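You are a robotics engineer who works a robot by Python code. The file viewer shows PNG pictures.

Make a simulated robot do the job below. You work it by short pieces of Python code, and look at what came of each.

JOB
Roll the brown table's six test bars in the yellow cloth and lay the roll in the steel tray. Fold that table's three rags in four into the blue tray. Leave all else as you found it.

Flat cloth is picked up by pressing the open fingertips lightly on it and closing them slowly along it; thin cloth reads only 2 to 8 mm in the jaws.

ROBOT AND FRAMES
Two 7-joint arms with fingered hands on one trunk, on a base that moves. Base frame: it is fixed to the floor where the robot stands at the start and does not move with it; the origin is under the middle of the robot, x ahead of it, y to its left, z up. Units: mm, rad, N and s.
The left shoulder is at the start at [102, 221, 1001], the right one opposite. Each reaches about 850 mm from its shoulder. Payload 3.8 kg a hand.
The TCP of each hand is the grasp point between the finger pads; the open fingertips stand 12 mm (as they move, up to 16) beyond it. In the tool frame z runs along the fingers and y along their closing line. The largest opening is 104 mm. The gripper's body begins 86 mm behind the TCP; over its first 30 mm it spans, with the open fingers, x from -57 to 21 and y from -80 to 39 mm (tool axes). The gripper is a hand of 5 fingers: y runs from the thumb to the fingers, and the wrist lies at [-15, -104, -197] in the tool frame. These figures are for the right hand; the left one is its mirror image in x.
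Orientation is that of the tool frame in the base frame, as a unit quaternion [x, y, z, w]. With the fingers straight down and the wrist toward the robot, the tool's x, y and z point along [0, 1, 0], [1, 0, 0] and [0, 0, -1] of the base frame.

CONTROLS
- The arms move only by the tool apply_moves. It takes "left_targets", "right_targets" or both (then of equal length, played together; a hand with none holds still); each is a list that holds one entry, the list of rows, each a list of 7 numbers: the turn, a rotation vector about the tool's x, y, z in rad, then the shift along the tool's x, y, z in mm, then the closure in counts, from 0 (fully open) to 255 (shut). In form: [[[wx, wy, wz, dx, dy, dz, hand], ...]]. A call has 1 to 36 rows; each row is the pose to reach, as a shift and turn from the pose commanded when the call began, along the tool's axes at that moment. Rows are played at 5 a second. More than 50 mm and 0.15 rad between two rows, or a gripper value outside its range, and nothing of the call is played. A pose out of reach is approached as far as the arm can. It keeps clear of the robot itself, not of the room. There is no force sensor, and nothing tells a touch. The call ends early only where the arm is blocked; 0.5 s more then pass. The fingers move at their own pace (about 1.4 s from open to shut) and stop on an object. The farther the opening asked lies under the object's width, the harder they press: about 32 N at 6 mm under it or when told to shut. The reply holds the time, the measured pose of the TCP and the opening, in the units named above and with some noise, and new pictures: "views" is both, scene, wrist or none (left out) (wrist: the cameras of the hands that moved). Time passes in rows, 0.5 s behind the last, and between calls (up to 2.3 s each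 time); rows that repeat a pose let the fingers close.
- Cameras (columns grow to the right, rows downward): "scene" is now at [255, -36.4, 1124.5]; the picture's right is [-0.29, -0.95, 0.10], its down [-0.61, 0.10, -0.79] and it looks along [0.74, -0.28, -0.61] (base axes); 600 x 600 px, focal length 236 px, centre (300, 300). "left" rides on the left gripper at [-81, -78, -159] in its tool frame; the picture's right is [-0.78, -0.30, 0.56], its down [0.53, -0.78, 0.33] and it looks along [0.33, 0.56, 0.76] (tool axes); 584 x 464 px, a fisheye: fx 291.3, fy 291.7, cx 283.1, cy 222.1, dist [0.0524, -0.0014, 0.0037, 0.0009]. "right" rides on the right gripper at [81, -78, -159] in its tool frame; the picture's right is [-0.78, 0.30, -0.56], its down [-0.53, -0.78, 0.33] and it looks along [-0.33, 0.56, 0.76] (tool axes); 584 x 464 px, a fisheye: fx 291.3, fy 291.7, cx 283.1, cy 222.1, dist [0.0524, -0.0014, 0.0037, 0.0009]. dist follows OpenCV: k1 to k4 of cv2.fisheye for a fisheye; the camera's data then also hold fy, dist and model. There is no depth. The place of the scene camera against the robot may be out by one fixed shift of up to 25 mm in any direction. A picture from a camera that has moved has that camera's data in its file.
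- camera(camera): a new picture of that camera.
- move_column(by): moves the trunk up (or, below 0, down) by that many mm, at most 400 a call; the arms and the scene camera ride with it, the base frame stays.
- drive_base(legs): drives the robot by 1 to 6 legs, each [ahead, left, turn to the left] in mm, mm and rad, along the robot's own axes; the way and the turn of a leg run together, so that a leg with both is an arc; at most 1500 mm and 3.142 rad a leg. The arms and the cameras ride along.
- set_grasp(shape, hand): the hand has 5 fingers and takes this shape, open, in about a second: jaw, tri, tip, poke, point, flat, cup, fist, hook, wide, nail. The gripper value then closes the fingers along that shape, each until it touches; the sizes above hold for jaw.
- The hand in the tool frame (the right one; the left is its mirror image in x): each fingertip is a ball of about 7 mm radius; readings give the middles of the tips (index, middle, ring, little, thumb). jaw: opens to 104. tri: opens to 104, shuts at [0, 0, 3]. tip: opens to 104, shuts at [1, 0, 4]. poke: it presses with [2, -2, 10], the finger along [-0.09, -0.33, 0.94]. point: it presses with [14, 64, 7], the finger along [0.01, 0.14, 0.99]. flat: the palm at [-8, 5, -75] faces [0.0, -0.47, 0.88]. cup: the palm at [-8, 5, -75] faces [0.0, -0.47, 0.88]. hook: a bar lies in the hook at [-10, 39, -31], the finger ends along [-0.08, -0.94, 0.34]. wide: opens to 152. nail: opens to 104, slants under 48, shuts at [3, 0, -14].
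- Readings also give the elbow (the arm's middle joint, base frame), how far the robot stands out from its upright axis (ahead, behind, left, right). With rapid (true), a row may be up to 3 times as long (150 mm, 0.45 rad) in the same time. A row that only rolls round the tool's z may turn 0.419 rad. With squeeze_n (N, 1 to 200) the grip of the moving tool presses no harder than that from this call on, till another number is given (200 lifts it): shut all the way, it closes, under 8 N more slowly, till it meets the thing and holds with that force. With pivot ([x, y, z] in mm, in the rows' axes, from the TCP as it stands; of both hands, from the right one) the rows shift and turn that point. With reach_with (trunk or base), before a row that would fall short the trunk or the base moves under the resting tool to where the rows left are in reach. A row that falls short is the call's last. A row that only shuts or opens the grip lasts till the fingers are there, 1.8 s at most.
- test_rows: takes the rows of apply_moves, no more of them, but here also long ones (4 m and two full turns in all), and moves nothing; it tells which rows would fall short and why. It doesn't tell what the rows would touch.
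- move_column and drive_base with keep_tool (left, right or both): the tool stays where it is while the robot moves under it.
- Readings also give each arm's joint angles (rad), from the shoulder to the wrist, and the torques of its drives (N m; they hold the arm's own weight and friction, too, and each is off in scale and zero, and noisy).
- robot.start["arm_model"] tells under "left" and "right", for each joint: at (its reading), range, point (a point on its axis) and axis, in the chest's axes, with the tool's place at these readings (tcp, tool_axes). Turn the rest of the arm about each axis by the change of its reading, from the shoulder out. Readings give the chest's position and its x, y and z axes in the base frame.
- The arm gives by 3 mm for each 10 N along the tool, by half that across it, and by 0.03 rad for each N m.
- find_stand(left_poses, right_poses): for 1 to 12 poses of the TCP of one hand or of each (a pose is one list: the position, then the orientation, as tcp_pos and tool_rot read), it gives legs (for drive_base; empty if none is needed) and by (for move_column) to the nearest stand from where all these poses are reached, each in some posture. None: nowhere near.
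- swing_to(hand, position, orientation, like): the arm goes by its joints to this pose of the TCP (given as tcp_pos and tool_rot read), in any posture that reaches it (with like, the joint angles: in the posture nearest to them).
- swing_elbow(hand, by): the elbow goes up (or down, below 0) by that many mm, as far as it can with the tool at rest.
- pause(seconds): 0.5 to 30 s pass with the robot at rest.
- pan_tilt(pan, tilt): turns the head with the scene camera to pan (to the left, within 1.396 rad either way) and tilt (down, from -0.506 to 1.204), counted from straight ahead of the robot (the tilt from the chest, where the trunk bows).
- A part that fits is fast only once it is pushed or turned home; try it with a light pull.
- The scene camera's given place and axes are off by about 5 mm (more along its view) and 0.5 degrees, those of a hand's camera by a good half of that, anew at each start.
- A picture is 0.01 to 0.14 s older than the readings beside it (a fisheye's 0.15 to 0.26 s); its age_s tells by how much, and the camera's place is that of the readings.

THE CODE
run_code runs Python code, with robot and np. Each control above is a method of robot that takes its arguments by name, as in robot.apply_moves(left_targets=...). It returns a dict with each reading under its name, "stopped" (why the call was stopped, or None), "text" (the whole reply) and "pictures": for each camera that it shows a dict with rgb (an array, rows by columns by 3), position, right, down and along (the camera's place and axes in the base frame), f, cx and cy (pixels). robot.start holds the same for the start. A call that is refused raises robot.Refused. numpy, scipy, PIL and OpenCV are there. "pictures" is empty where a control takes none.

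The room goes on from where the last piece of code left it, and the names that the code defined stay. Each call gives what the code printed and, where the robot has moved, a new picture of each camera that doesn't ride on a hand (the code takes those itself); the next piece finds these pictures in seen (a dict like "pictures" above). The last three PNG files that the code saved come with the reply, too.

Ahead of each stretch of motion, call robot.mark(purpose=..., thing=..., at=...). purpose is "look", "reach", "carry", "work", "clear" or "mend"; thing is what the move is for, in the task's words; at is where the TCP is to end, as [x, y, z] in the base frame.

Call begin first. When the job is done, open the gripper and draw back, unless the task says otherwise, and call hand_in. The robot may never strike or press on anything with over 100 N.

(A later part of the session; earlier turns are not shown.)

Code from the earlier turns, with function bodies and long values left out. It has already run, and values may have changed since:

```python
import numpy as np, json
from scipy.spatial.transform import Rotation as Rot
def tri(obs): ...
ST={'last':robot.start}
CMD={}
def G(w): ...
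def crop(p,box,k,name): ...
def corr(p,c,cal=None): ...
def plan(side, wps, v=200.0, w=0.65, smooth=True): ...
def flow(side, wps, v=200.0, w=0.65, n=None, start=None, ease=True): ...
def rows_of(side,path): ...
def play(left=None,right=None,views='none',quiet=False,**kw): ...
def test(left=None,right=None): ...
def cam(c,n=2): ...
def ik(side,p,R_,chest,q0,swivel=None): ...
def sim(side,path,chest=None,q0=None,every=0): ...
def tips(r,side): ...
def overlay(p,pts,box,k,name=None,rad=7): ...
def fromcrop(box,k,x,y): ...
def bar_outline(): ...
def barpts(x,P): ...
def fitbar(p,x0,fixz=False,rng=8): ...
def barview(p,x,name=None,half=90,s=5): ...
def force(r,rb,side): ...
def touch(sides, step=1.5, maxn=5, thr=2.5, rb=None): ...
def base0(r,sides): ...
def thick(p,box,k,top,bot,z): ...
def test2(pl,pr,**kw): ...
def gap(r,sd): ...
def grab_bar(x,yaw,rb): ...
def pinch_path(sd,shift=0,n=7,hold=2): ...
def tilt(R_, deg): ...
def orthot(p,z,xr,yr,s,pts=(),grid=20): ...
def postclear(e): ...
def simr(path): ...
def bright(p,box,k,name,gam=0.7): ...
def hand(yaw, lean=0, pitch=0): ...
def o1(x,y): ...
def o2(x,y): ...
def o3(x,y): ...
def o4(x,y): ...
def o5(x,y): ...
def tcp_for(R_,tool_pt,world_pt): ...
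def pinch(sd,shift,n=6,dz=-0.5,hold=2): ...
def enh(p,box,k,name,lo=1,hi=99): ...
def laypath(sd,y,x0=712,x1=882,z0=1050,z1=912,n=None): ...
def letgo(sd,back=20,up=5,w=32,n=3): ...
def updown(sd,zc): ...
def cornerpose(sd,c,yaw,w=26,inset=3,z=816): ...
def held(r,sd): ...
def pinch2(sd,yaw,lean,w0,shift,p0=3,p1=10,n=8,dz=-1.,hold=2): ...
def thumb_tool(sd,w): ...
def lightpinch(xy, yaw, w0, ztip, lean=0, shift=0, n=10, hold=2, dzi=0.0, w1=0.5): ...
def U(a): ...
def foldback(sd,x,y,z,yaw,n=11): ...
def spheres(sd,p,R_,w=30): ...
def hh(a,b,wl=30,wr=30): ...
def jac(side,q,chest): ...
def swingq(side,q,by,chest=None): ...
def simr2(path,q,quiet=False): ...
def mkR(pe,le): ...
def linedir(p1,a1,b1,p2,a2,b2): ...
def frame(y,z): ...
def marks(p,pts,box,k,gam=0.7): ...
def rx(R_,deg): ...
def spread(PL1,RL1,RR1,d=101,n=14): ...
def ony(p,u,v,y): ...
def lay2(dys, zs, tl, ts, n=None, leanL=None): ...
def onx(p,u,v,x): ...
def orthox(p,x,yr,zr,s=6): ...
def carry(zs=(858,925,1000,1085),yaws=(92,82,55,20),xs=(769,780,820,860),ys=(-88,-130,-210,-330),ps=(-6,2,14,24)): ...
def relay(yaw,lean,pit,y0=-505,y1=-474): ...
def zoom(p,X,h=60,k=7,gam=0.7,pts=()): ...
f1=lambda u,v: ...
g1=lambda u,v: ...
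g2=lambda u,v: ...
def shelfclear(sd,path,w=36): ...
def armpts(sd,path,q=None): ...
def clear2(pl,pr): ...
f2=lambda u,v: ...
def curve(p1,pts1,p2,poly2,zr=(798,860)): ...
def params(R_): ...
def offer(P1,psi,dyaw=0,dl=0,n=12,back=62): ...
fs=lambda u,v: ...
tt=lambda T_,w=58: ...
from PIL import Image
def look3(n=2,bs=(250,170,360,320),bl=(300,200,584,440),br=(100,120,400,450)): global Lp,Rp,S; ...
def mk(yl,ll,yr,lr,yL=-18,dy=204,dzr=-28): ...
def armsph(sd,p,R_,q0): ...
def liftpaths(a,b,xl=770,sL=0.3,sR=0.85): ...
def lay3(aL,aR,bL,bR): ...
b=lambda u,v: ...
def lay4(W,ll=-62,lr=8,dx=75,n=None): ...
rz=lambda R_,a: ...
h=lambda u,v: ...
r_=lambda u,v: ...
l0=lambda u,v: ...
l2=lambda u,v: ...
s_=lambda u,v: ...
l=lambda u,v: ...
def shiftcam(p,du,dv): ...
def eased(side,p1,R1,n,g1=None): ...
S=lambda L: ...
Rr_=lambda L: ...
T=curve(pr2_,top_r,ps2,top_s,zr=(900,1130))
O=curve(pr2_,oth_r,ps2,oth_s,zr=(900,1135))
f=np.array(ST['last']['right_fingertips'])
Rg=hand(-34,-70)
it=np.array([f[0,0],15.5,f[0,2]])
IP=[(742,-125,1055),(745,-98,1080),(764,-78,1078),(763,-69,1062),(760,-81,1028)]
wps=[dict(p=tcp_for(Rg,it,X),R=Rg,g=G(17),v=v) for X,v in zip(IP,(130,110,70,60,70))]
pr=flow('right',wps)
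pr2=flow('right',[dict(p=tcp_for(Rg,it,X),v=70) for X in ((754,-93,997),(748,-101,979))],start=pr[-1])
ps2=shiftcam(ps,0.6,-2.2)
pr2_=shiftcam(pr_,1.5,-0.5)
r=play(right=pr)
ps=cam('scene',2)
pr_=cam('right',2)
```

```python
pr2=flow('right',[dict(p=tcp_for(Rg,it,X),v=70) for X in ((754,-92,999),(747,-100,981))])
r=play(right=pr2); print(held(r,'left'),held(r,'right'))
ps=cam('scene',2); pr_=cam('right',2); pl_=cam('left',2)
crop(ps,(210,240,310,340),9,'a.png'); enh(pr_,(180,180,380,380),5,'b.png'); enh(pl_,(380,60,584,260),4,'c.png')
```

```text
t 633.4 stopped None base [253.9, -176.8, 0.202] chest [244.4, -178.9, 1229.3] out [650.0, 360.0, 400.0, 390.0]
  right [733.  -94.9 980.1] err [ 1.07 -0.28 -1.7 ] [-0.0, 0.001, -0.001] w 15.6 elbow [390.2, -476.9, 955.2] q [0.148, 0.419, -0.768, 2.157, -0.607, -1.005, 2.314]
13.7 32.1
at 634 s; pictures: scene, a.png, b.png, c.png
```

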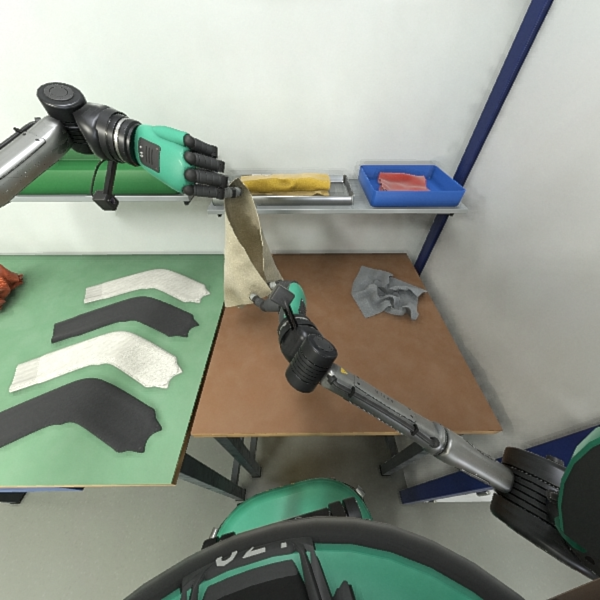

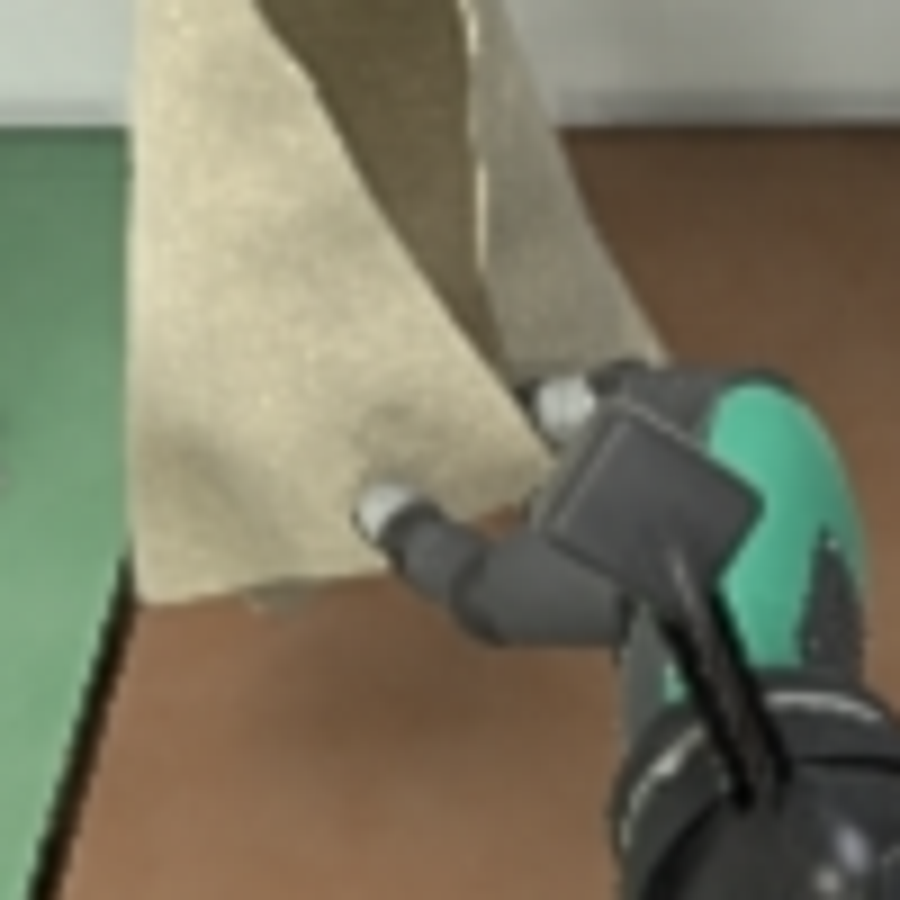

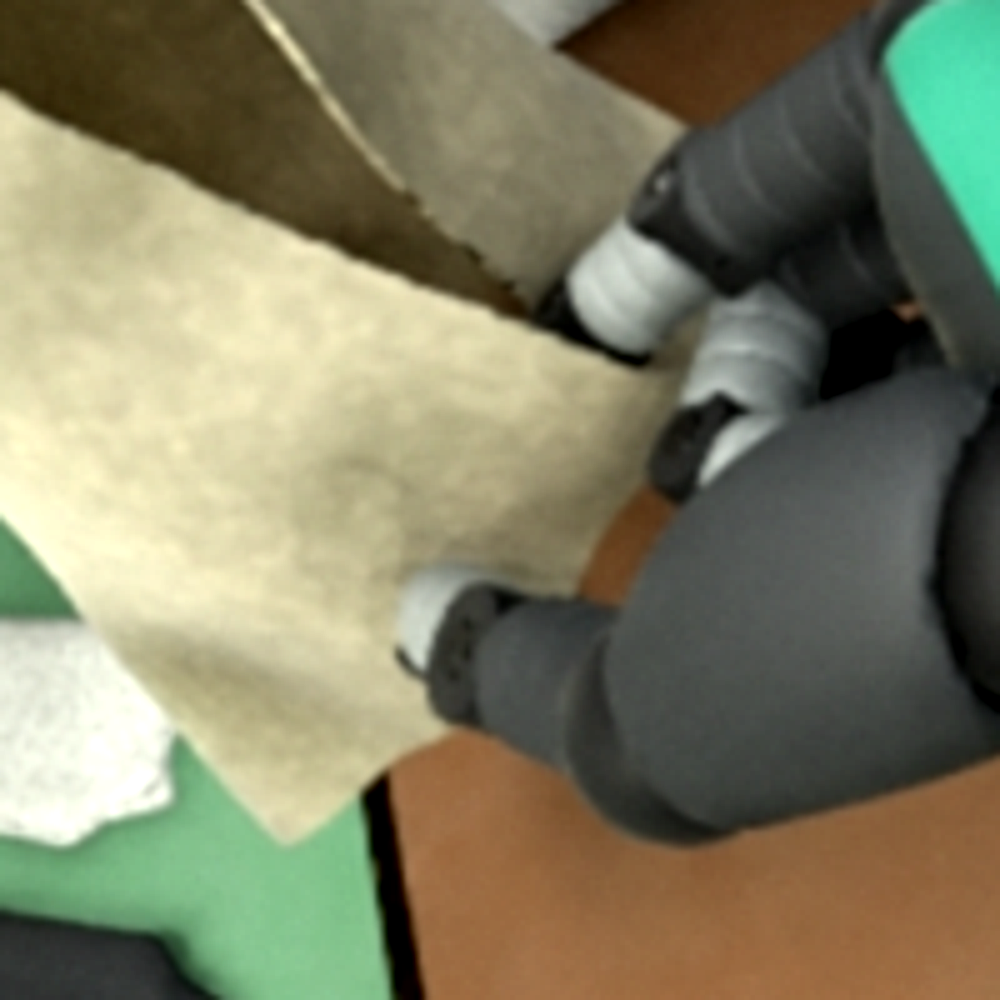

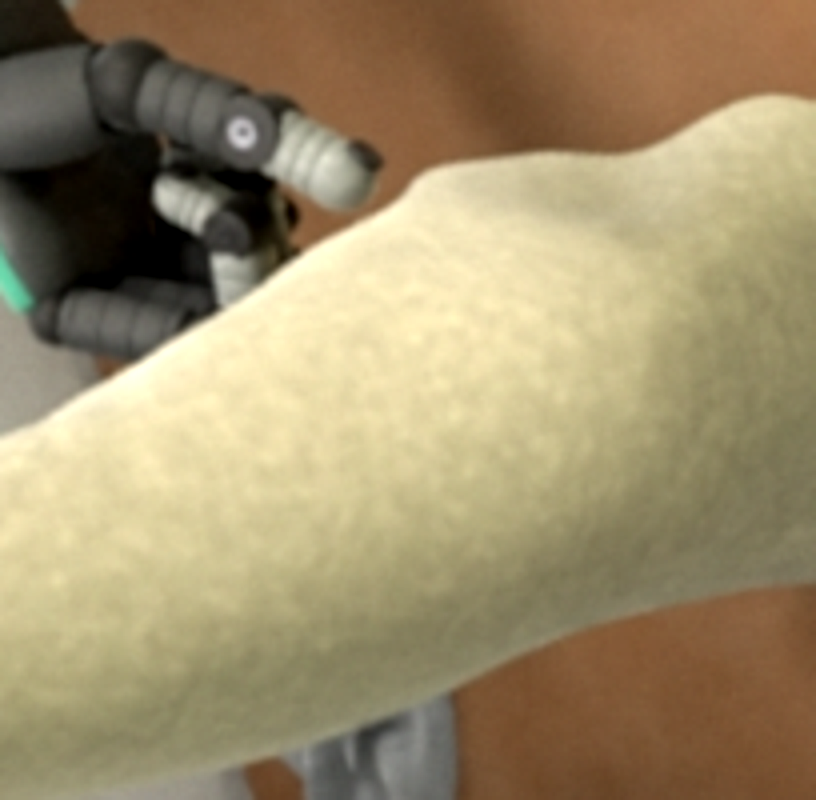

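```python
p0=CMD['right'][0]; d=Rg.apply([0,3,0])
pr=[(p0+d*t,Rg,G(17)+(255-G(17))*t) for t in (0.4,0.8,1,1)]
r=play(right=pr,squeeze_n=14); print(held(r,'left'),held(r,'right'))
pr_=cam('right',2); enh(pr_,(180,180,380,380),5,'b.png')
```

```text
t 635.4 stopped None base [253.9, -176.7, 0.202] chest [244.5, -178.7, 1229.3] out [650.0, 360.0, 400.0, 390.0]
  right [735.2 -96.6 979.8] err [ 0.78 -0.3  -2.  ] [-0.002, -0.0, -0.002] w 0.0 elbow [391.0, -478.1, 954.8] q [0.15, 0.424, -0.761, 2.157, -0.599, -1.0, 2.313]
13.7 13.2
at 636 s; pictures: scene, b.png
```

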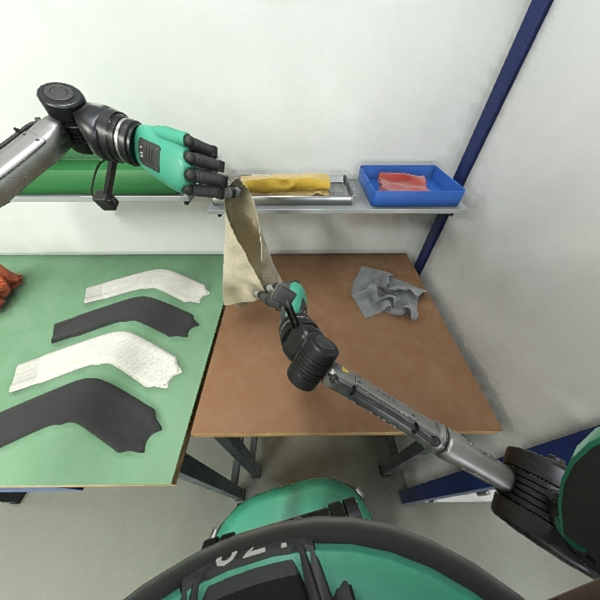

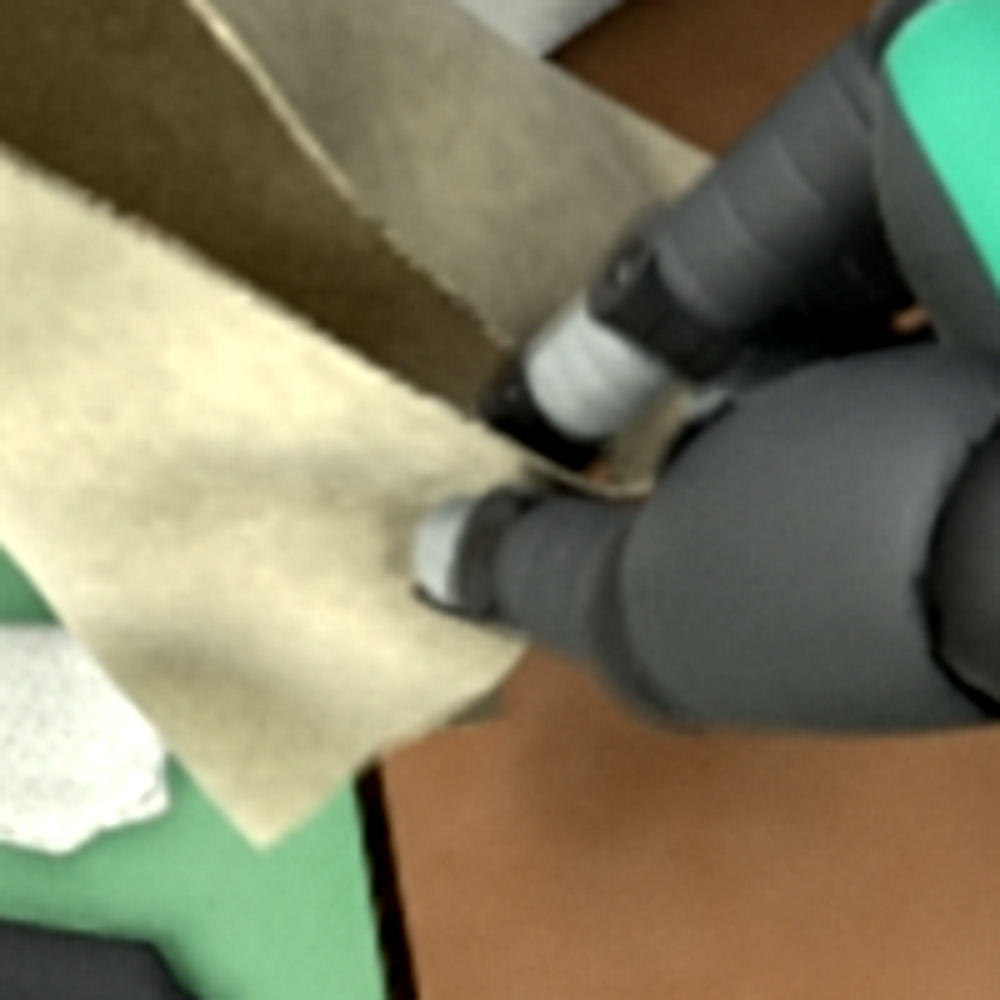

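```python
def ez(t): t=min(1,max(0,t)); return 3*t*t-2*t**3
def spread2(PL1,u1,d,L0,L1,R0p,R1p,n,yl=0.7,ld=0.15):
    P0=CMD['left'][0].copy(); v0=CMD['right'][0]-P0; r0=np.linalg.norm(v0); u0=v0/r0; u1=np.array(u1,float)/np.linalg.norm(u1)
    ax=np.cross(u0,u1); ang=np.arccos(u0@u1); ax/=np.linalg.norm(ax); pl=[];pr=[]
    for t in np.linspace(0,1,n+1)[1:]:
        s=0.5*ez(t)+0.5*t; sy=0.35*ez(t/yl)+0.65*min(1,t/yl); sl=0.5*ez((t-ld)/(1-ld))+0.5*max(0,(t-ld)/(1-ld))
        p=P0+(np.array(PL1)-P0)*s
        pl.append((p,tilt(hand(L0[0]+(L1[0]-L0[0])*sy,L0[1]+(L1[1]-L0[1])*sl),L1[2]*sl),255))
        pr.append((p+Rot.from_rotvec(ax*ang*s).apply(u0)*(r0+(d-r0)*s-5*np.sin(np.pi*s)),tilt(hand(R0p[0]+(R1p[0]-R0p[0])*sl,R0p[1]+(R1p[1]-R0p[1])*s),R1p[2]*sl),255))
    return pl,pr
pl,pr=spread2((738,-12,1084),(0,-1,0),206,(-148,-66),(-28,5,20),(-34,-70),(-6,0,22),24,yl=0.8)
print(max((a[1].inv()*b[1]).magnitude() for a,b in zip(pl[:-1],pl[1:])))
sim('left',pl); simr(pr); print(clear2(pl,pr)); test2(pl,pr)
```

```text
0.1375466156923013
left end elbow [ 376.09  303.71 1195.5 ] wrist [ 598.76   65.36 1240.99] q [1.43, 0.97, -1.3, 2.1, 1.01, -0.88, 0.53] worst 0.1 min-y elbow [ 472.59  217.29 1178.54]
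post clearance of the elbow centre 69 at [ 462.71 -552.78 1025.72] end elbow [ 542.02 -509.03 1067.99] q [0.85, 0.66, -0.83, 2.37, 0.11, -1.9, 1.18] err 0.1
([152, 146, 140, 134, 128, 121, 114, 106, 99, 93, 90, 88, 89, 74, 58, 45, 34, 25, 19, 22, 26, 29, 32, 34], -612)
24 every row is in reach
at 637 s; pictures: scene
```

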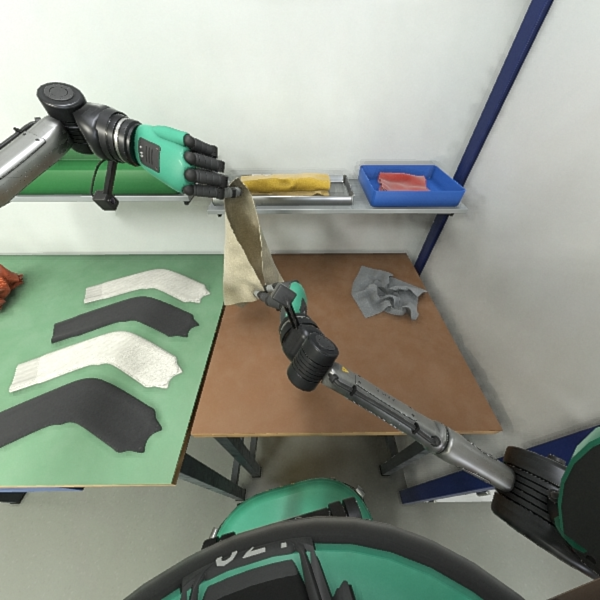

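```python
def spread3(PL1,u1,d,L0,L1,R0p,R1p,n,yl=0.7,ld=0.15,ry=0.5,rl=0.85,rt=0.2,dip=0,by=0):
    P0=CMD['left'][0].copy(); v0=CMD['right'][0]-P0; r0=np.linalg.norm(v0); u0=v0/r0; u1=np.array(u1,float)/np.linalg.norm(u1)
    ax=np.cross(u0,u1); ang=np.arccos(u0@u1); ax/=np.linalg.norm(ax); pl=[];pr=[]
    m=lambda t:0.4*ez(t)+0.6*min(1,max(0,t))
    for t in np.linspace(0,1,n+1)[1:]:
        s=m(t); sy=m(t/yl); sl=m((t-ld)/(1-ld))
        p=P0+(np.array(PL1)-P0)*s+np.array([0,by,0])*np.sin(np.pi*s)
        pl.append((p,tilt(hand(L0[0]+(L1[0]-L0[0])*sy,L0[1]+(L1[1]-L0[1])*sl),L1[2]*sl),255))
        pr.append((p+Rot.from_rotvec(ax*ang*s).apply(u0)*(r0+(d-r0)*s-5*np.sin(np.pi*s)),tilt(hand(R0p[0]+(R1p[0]-R0p[0])*m((t-ry)/(1-ry))+dip*np.sin(np.pi*s),R0p[1]+(R1p[1]-R0p[1])*m(t/rl)),R1p[2]*m((t-rt)/(1-rt))),255))
    return pl,pr
for kw in (dict(ry=0.5,rl=0.85),dict(ry=0.6,rl=0.85,rt=0.0),dict(ry=0.6,rl=1,rt=0,by=20),dict(ry=0.55,rl=0.85,rt=0,by=20,dip=-8),dict(ry=0.55,rl=0.85,rt=0.5,by=20)):
    pl,pr=spread3((738,-12,1084),(0,-1,0),206,(-148,-66),(-28,5,20),(-34,-70),(-6,0,22),24,yl=0.78,**kw)
    print(kw,round(max((a[1].inv()*b[1]).magnitude() for a,b in zip(pl[:-1],pl[1:])),3)); simr(pr); print(clear2(pl,pr))
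```

```text
{'ry': 0.5, 'rl': 0.85} 0.142
post clearance of the elbow centre 122 at [ 430.17 -500.03  976.11] end elbow [ 534.69 -498.37 1051.34] q [0.78, 0.61, -0.77, 2.37, 0.05, -1.91, 1.11] err 0.1
([151, 144, 136, 127, 116, 105, 93, 80, 69, 60, 53, 49, 48, 41, 28, 17, 7, 0, -1, 3, 10, 18, 27, 34], -560)
{'ry': 0.6, 'rl': 0.85, 'rt': 0.0} 0.142
post clearance of the elbow centre 118 at [ 421.63 -504.65  974.88] end elbow [ 530.82 -492.76 1043.52] q [0.75, 0.58, -0.74, 2.37, 0.02, -1.91, 1.07] err 0.1
([152, 147, 141, 134, 125, 114, 102, 90, 79, 70, 63, 58, 51, 36, 24, 14, 6, 0, -1, 2, 9, 17, 26, 34], -564)
{'ry': 0.6, 'rl': 1, 'rt': 0, 'by': 20} 0.142
post clearance of the elbow centre 124 at [ 419.41 -498.62  971.35] end elbow [ 530.06 -491.69 1042.07] q [0.75, 0.58, -0.73, 2.37, 0.02, -1.91, 1.07] err 0.2
([153, 149, 145, 140, 133, 124, 115, 105, 96, 89, 84, 81, 65, 48, 34, 24, 16, 10, 10, 16, 22, 27, 31, 34], -558)
{'ry': 0.55, 'rl': 0.85, 'rt': 0, 'by': 20, 'dip': -8} 0.142
post clearance of the elbow centre 149 at [ 393.99 -478.61  955.98] end elbow [ 510.24 -462.97 1010.17] q [0.63, 0.45, -0.63, 2.37, -0.12, -1.9, 0.91] err 0.0
([152, 146, 140, 131, 120, 108, 94, 81, 69, 60, 52, 47, 42, 36, 26, 17, 9, 2, 0, 3, 9, 17, 26, 34], -538)
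{'ry': 0.55, 'rl': 0.85, 'rt': 0.5, 'by': 20} 0.142
post clearance of the elbow centre 93 at [ 555.6  -528.62 1108.23] end elbow [ 555.6  -528.62 1108.23] q [1.02, 0.76, -0.98, 2.37, 0.25, -1.88, 1.34] err 0.2
([151, 144, 136, 127, 116, 102, 89, 74, 60, 48, 38, 30, 27, 28, 30, 33, 22, 12, 6, 8, 12, 19, 27, 34], -588)
at 637 s; pictures: none, as the robot has not moved
```

```python
for kw in (dict(yl=1.0,ld=0.0,ry=0.6,rl=1,rt=0,by=20),dict(yl=0.9,ld=0.0,ry=0.5,rl=1,rt=0,by=25),dict(yl=1.0,ld=0.0,ry=0.45,rl=1,rt=0,by=30)):
    pl,pr=spread3((738,-10,1084),(0,-1,0),206,(-148,-66),(-28,5,20),(-34,-70),(-6,0,22),22,**kw)
    print(kw,round(max((a[1].inv()*b[1]).magnitude() for a,b in zip(pl[:-1],pl[1:])),3)); simr(pr); print(clear2(pl,pr))
```

```text
{'yl': 1.0, 'ld': 0.0, 'ry': 0.6, 'rl': 1, 'rt': 0, 'by': 20} 0.124
post clearance of the elbow centre 125 at [ 418.06 -498.08  970.63] end elbow [ 530.8  -489.5  1041.66] q [0.75, 0.57, -0.74, 2.36, 0.01, -1.91, 1.07] err 0.2
([154, 151, 147, 143, 138, 132, 125, 117, 109, 101, 94, 88, 83, 82, 83, 76, 66, 57, 50, 44, 39, 34], -558)
{'yl': 0.9, 'ld': 0.0, 'ry': 0.5, 'rl': 1, 'rt': 0, 'by': 25} 0.136
post clearance of the elbow centre 128 at [ 512.6  -493.57 1025.54] end elbow [ 531.73 -490.82 1043.42] q [0.76, 0.58, -0.74, 2.36, 0.02, -1.91, 1.07] err 0.2
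([154, 150, 146, 142, 136, 129, 121, 113, 104, 97, 91, 89, 89, 78, 66, 55, 45, 38, 32, 29, 32, 34], -554)
{'yl': 1.0, 'ld': 0.0, 'ry': 0.45, 'rl': 1, 'rt': 0, 'by': 30} 0.124
post clearance of the elbow centre 128 at [ 505.59 -494.24 1019.66] end elbow [ 532.05 -491.28 1044.05] q [0.76, 0.58, -0.75, 2.36, 0.02, -1.91, 1.08] err 0.2
([154, 151, 147, 143, 138, 132, 125, 117, 109, 101, 96, 93, 92, 92, 92, 80, 70, 60, 52, 45, 39, 34], -554)
at 637 s; pictures: none, as the robot has not moved
```

```python
pl,pr=spread3((738,-10,1084),(0,-1,0),206,(-148,-66),(-28,5,20),(-34,-70),(-6,0,22),22,yl=1.0,ld=0.0,ry=0.45,rl=1,rt=0,by=30)
bz=[np.array([0,0,25*np.sin(np.pi*((i+1)/22)**1.3)]) for i in range(22)]
pl=[(p+b,R_,g) for (p,R_,g),b in zip(pl,bz)]; pr=[(p+b,R_,g) for (p,R_,g),b in zip(pr,bz)]
m=simr(pr); c=clear2(pl,pr); print(c)
if m>105 and min(c[0])>25 and test2(pl,pr):
    robot.mark(purpose='work',thing='cream rag',at=[738,-216,1084])
    r=play(left=pl,right=pr); print(held(r,'left'),held(r,'right'))
```

```text
post clearance of the elbow centre 130 at [ 532.32 -491.69 1044.58] end elbow [ 532.32 -491.69 1044.58] q [0.76, 0.58, -0.75, 2.36, 0.02, -1.91, 1.08] err 0.1
([154, 151, 147, 143, 138, 132, 125, 117, 109, 101, 96, 93, 92, 92, 92, 80, 70, 60, 52, 45, 39, 34], -551)
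22 every row is in reach
t 641.4 stopped None base [253.9, -176.7, 0.202] chest [244.2, -178.6, 1230.5] out [540.0, 360.0, 520.0, 430.0]
  left [ 738.5   -9.6 1084.8] err [0.5 0.4 0.8] [-0.002, 0.001, 0.0] w 8.9 elbow [373.1, 307.0, 1219.1] q [1.567, 0.997, -1.454, 2.103, 1.031, -0.813, 0.576]
  right [ 739.1 -216.9 1082.3] err [ 1.1 -0.9 -1.7] [-0.005, 0.002, -0.001] w 0.0 elbow [529.9, -493.9, 1043.8] q [0.749, 0.585, -0.749, 2.365, 0.016, -1.901, 1.082]
12.6 10.0
at 642 s; pictures: scene
```

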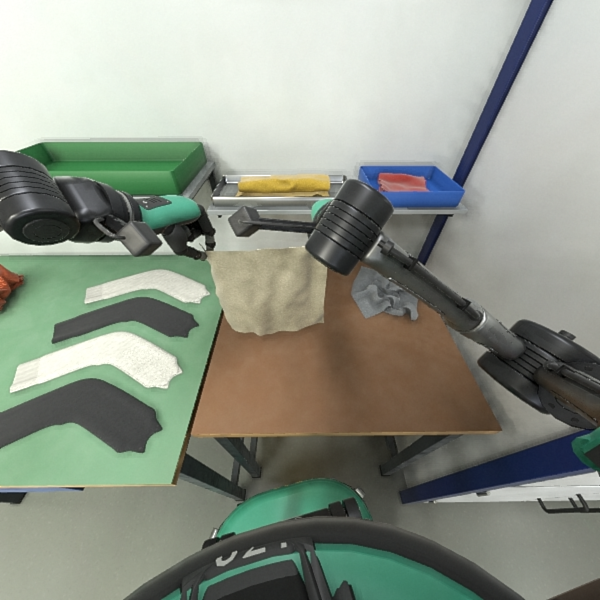

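```python
ps=cam('scene',3); pr_=cam('right',3); pl_=cam('left',3)
crop(ps,(180,210,360,360),6,'a.png'); enh(pr_,(0,100,450,464),2,'b.png'); enh(pl_,(134,100,584,464),2,'c.png')
```

```text
at 642 s; pictures: a.png, b.png, c.png
```

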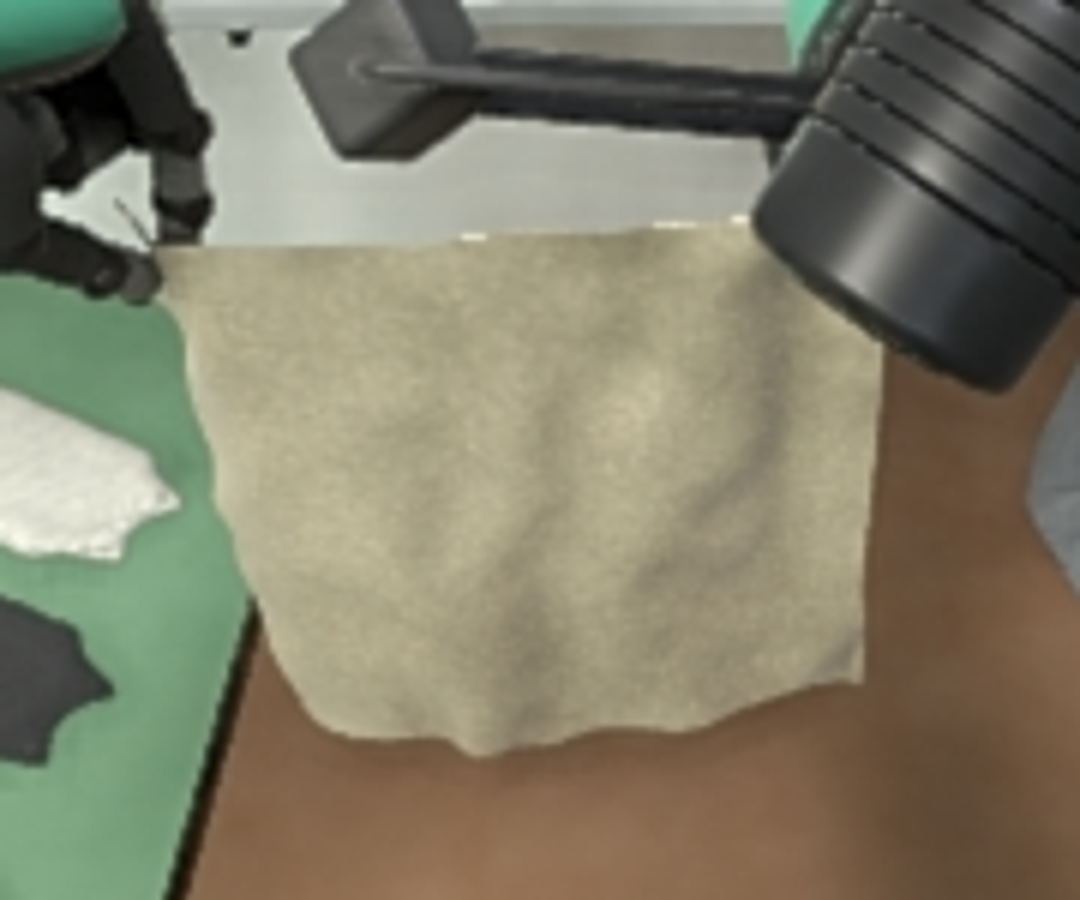

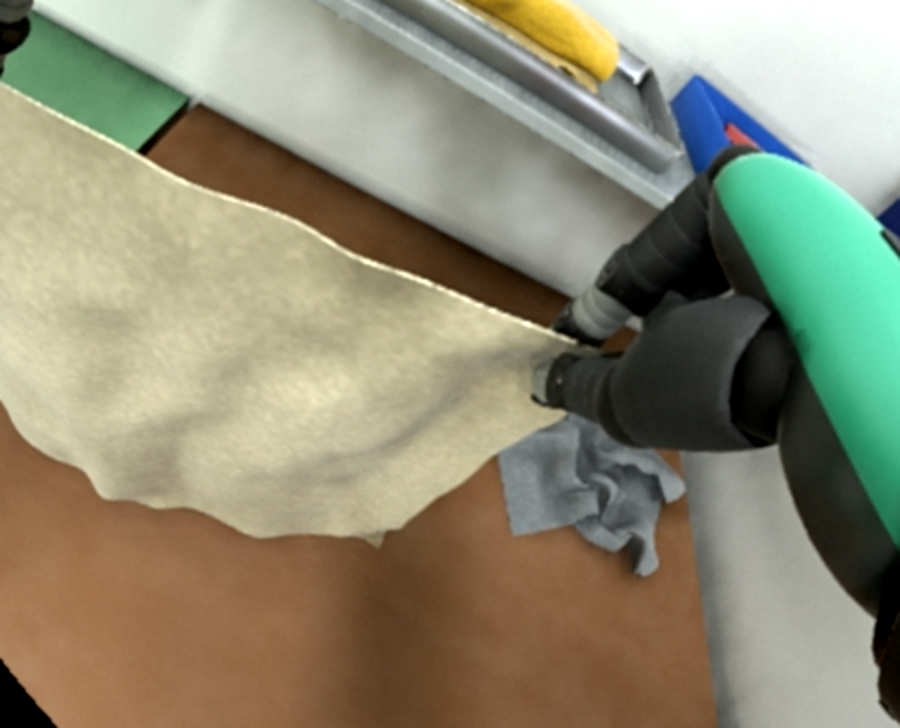

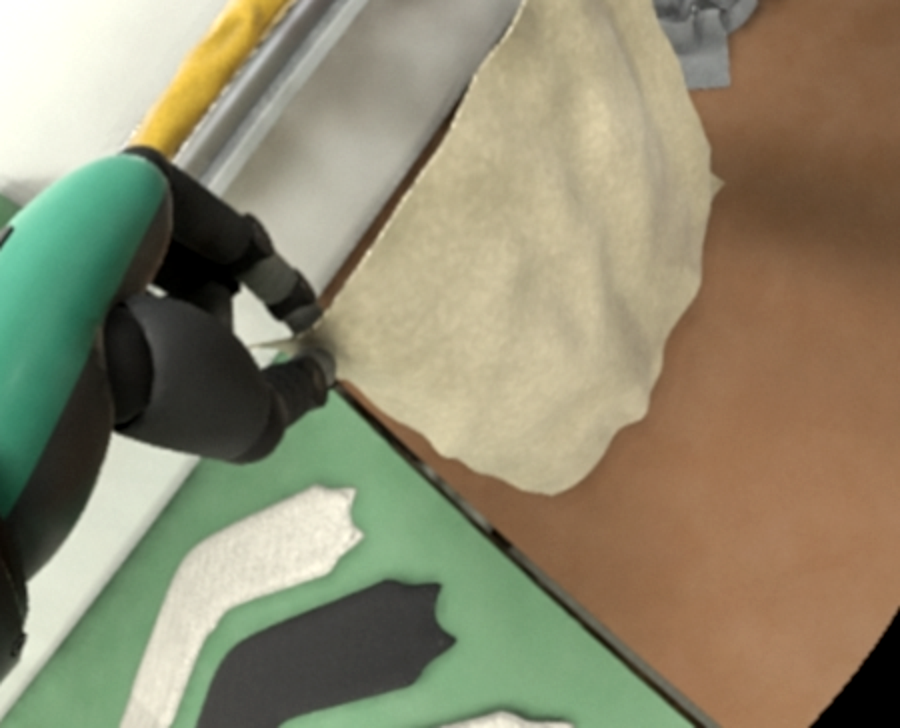

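```python
sq=[(742,8,1100),(742,8,1020),(742,8,930),(742,8,850),(742,-115,850),(742,-236,850),(742,-236,980),(742,-236,1100)]
Image.fromarray(marks(ps,sq,(180,210,360,360),6,0.9)).save('a.png')
Image.fromarray(marks(pl_,sq,(234,160,520,380),4,0.9)).save('c.png')
Image.fromarray(marks(pr_,sq,(0,100,340,400),3,0.9)).save('b.png')
print('right bottom corner',tri([(ps,180+862/6,210+683/6),(pr_,380/2,100+547/2),(pl_,134+724/2,100+184/2)]))
print('bump',tri([(ps,180+483/6,210+757/6),(pr_,103/2,100+497/2),(pl_,134+645/2,100+418/2)]))
print(np.array(ST['last']['left_fingertips'])[[0,4]],np.array(ST['last']['right_fingertips'])[[0,4]])
```

```text
right bottom corner (array([ 751.05, -244.94,  850.03]), [1.9, 3.1, 2.8])
bump (array([725.41, -80.27, 833.98]), [4.3, 2.9, 3.2])
[[-5.3  7.5  3. ]
 [ 0.4 -5.1  1.4]] [[ 1.   4.6  3.8]
 [-1.5 -5.4  4.4]]
at 642 s; pictures: a.png, c.png, b.png
```

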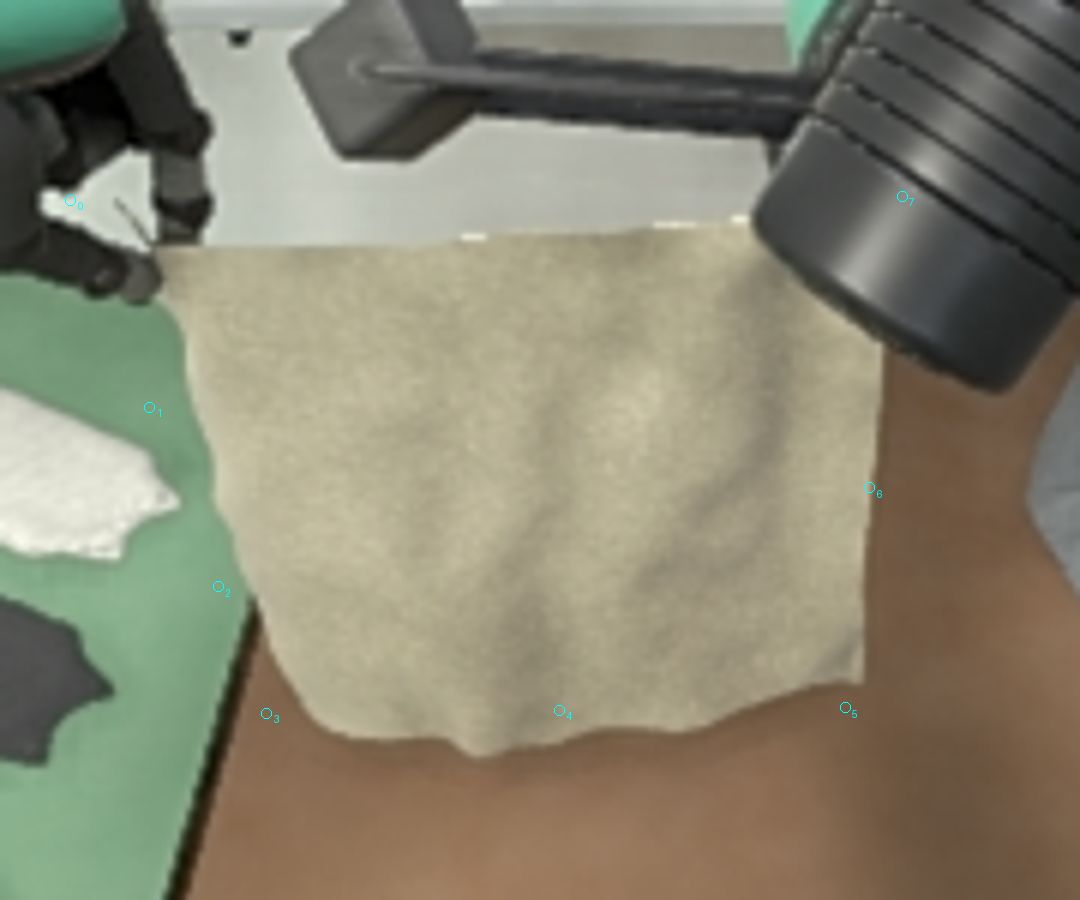

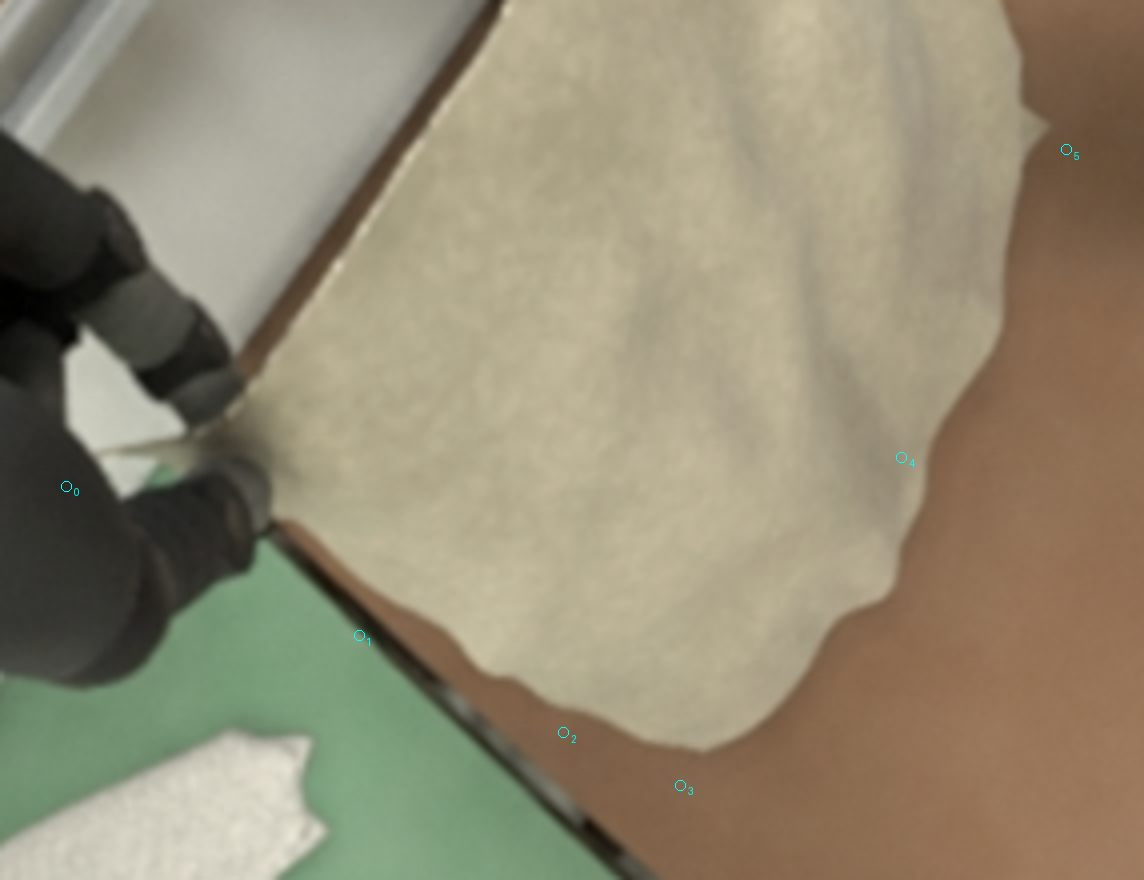

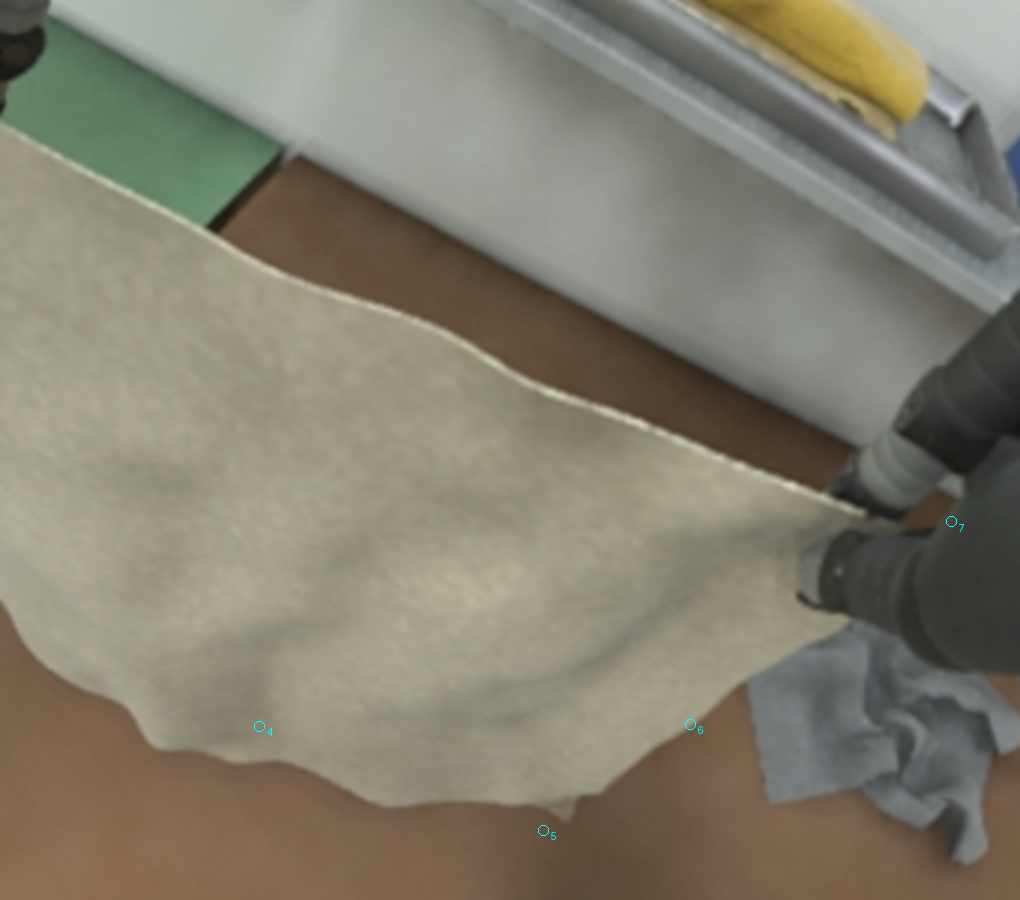

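```python
def layA(W,off,RLs,RRs,n):
    pl=flow('left',[dict(p=w[0],R=R_,t=w[1]) for w,R_ in zip(W,RLs)],v=140,n=n)
    pr=flow('right',[dict(p=np.add(w[0],o),R=R_,t=w[1]) for w,o,R_ in zip(W,off,RRs)],v=140,n=n)
    return pl,pr
W=[([738,8,1056],0.6),([742,10,1022],0.45),([800,-4,996],0.55),([858,-16,950],0.6),([912,-24,892],0.75)]
off=[[0,-212,0]]*5
for Lp in ((-28,5,20),(-18,8,26),(-12,10,28),(-10,8,34)):
    RLs=[tilt(hand(*Lp[:2]),Lp[2])]*5; RRs=[tilt(hand(-4,-3),22)]*5
    pl,pr=layA(W,off,RLs,RRs,15)
    print(Lp,clear2(pl,pr)); 
simr(pr); sim('left',pl); print(shelfclear('left',pl,0),shelfclear('right',pr,0))
```

```text
(-28, 5, 20) ([40, 46, 50, 50, 50, 50, 50, 50, 50, 50, 50, 50, 50, 50, 50], -579)
(-18, 8, 26) ([38, 41, 43, 43, 43, 43, 43, 43, 43, 43, 43, 43, 43, 43, 43], -579)
(-12, 10, 28) ([37, 39, 40, 40, 40, 40, 40, 40, 40, 40, 40, 40, 40, 40, 40], -579)
(-10, 8, 34) ([37, 39, 40, 40, 40, 40, 40, 40, 40, 40, 40, 40, 40, 40, 40], -579)
post clearance of the elbow centre 102 at [ 502.82 -519.56 1033.84] end elbow [ 513.5  -492.59 1027.43] q [0.66, 0.57, -0.81, 1.6, -0.07, -1.04, 1.18] err 0.0
left end elbow [ 449.6   193.72 1086.91] wrist [724.77  35.76 998.72] q [1.08, 0.46, -1.4, 1.25, -0.11, -0.38, 1.35] worst 0.1 min-y elbow [ 449.6   193.72 1086.91]
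49 36
at 642 s; pictures: none, as the robot has not moved
```

```python
RLa=tilt(hand(-4,5),30); RRa=tilt(hand(-6,-2),22)
pl=eased('left',(738,8,1060),RLa,6); pr=eased('right',(738,-204,1060),RRa,6)
c=clear2(pl,pr); m=simr(pr); print(c)
if min(c[0])>15 and m>105 and test2(pl,pr):
    robot.mark(purpose='work',thing='cream rag',at=[738,-204,1060])
    r=play(left=pl,right=pr); print(held(r,'left'),held(r,'right'))
    ps=cam('scene',2); pl_=cam('left',2)
    crop(ps,(180,210,360,360),6,'a.png'); enh(pl_,(134,100,584,464),2,'c.png')
```

```text
post clearance of the elbow centre 127 at [ 520.33 -494.68 1035.15] end elbow [ 520.33 -494.68 1035.15] q [0.7, 0.58, -0.78, 2.35, -0.02, -1.83, 1.13] err 0.0
([33, 29, 23, 17, 13, 11], -554)
at 642 s; pictures: none, as the robot has not moved
```

```python
RLa=tilt(hand(-7,8),32); RRa=tilt(hand(-6,-3),22)
pl=eased('left',(738,8,1060),RLa,6); pr=eased('right',(738,-204,1060),RRa,6)
c=clear2(pl,pr); m=simr(pr); print(c)
if min(c[0])>15 and m>105 and test2(pl,pr):
    robot.mark(purpose='work',thing='cream rag',at=[738,-204,1060])
    r=play(left=pl,right=pr); print(held(r,'left'),held(r,'right'))
    ps=cam('scene',2); pl_=cam('left',2)
    crop(ps,(180,210,360,360),6,'a.png'); enh(pl_,(134,100,584,464),2,'c.png')
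```

```text
post clearance of the elbow centre 125 at [ 517.85 -497.47 1034.26] end elbow [ 517.85 -497.47 1034.26] q [0.69, 0.59, -0.77, 2.36, -0.02, -1.82, 1.14] err 0.0
([34, 33, 32, 31, 30, 30], -557)
6 every row is in reach
t 644.2 stopped None base [253.9, -176.8, 0.202] chest [244.1, -178.4, 1230.5] out [530.0, 360.0, 530.0, 430.0]
  left [ 738.9    8.8 1059.5] err [ 0.9  0.8 -0.5] [0.001, 0.002, -0.002] w 8.9 elbow [341.0, 316.0, 1175.1] q [1.267, 1.082, -1.374, 2.262, 0.304, -0.838, 1.258]
  right [ 738.3 -204.5 1057.7] err [ 0.3 -0.5 -2.3] [-0.0, -0.003, 0.004] w 0.0 elbow [516.9, -497.0, 1033.0] q [0.681, 0.59, -0.771, 2.354, -0.026, -1.817, 1.138]
12.9 10.0
at 645 s; pictures: scene, a.png, c.png
```

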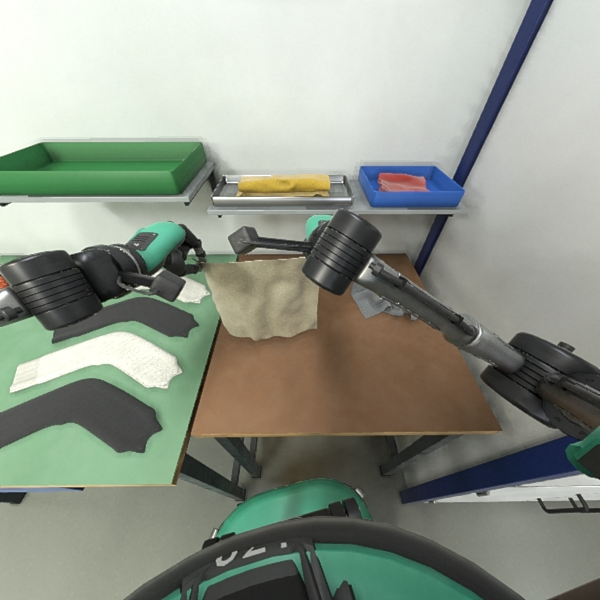

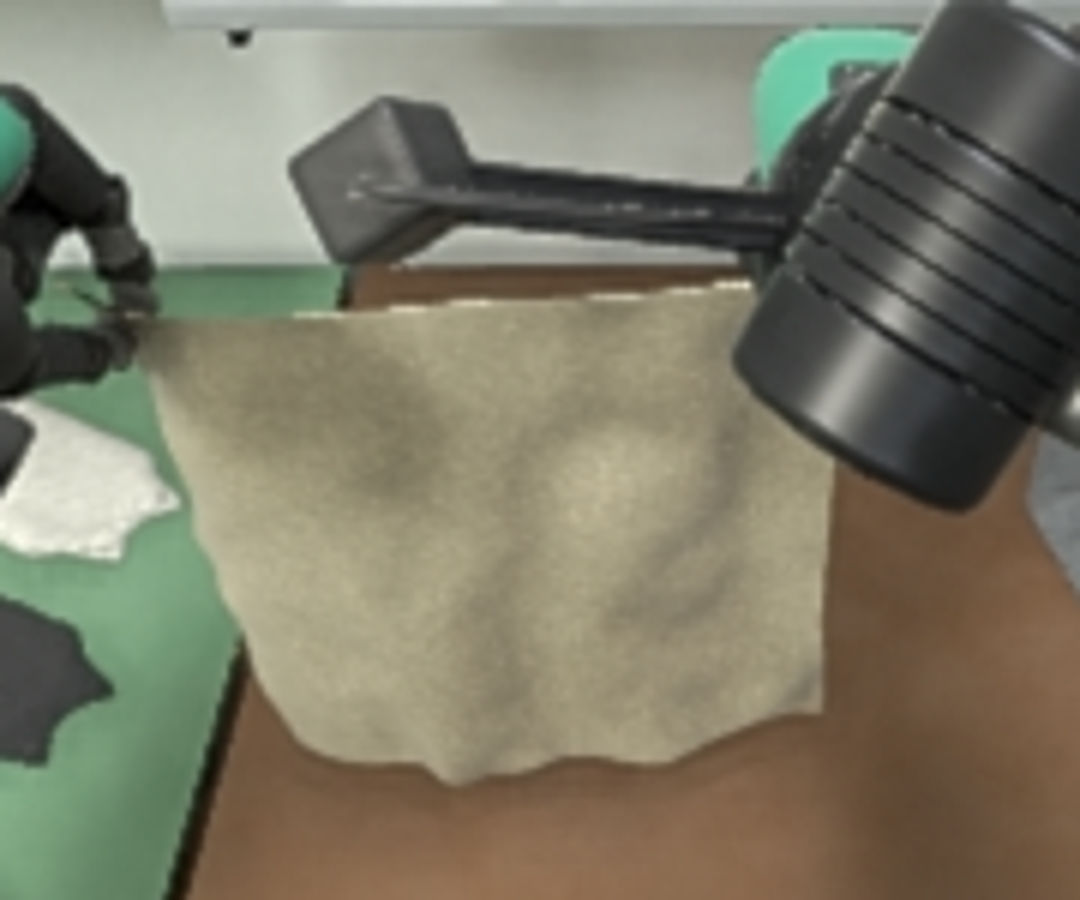

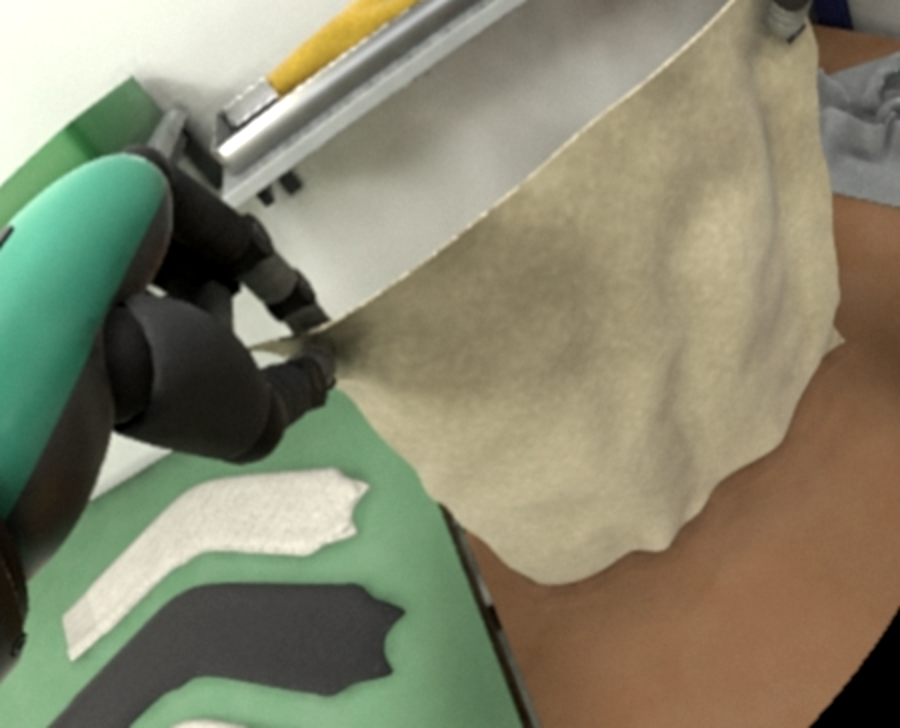

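```python
W=[([742,10,1022],0.5),([800,-5,997],0.55),([858,-19,950],0.6),([912,-26,892],0.75)]
off=[[0,-212,1]]*4
RLb=tilt(hand(-10,6),26); RRb=tilt(hand(-8,-1),22)
pl,pr=layA(W,off,[RLa,RLa,RLb,RLb],[RRa,RRb,RRb,RRb],13)
c=clear2(pl,pr); m=simr(pr); print(c,shelfclear('left',pl,0),shelfclear('right',pr,0))
if min(c[0])>12 and m>105 and test2(pl,pr):
    robot.mark(purpose='work',thing='cream rag',at=[912,-238,893])
    r=play(left=pl,right=pr); print(held(r,'left'),held(r,'right'))
    ps=cam('scene',2); pl_=cam('left',2); pr_=cam('right',2)
    crop(ps,(180,230,360,380),6,'a.png'); enh(pl_,(134,100,584,464),2,'c.png'); enh(pr_,(0,100,450,464),2,'b.png')
```

```text
post clearance of the elbow centre 114 at [ 507.45 -507.63 1030.59] end elbow [ 516.66 -483.52 1026.04] q [0.68, 0.54, -0.82, 1.58, -0.11, -1.12, 1.23] err 0.0
([30, 30, 30, 28, 26, 24, 21, 18, 16, 16, 16, 16, 16], -567) 36 35
13 every row is in reach
t 647.7 stopped None base [253.9, -176.8, 0.202] chest [244.8, -178.7, 1228.8] out [700.0, 360.0, 390.0, 440.0]
  left [912.8 -24.9 891.8] err [ 0.8  1.1 -0.2] [-0.003, 0.003, 0.002] w 8.9 elbow [467.9, 191.0, 1114.1] q [1.215, 0.436, -1.525, 1.237, 0.269, -0.452, 1.148]
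  right [ 913.1 -238.4  891.1] err [ 1.1 -0.4 -1.9] [0.002, 0.004, -0.004] w 0.0 elbow [518.1, -485.0, 1025.1] q [0.682, 0.548, -0.824, 1.585, -0.101, -1.119, 1.227]
12.9 10.6
at 648 s; pictures: scene, a.png, c.png, b.png
```

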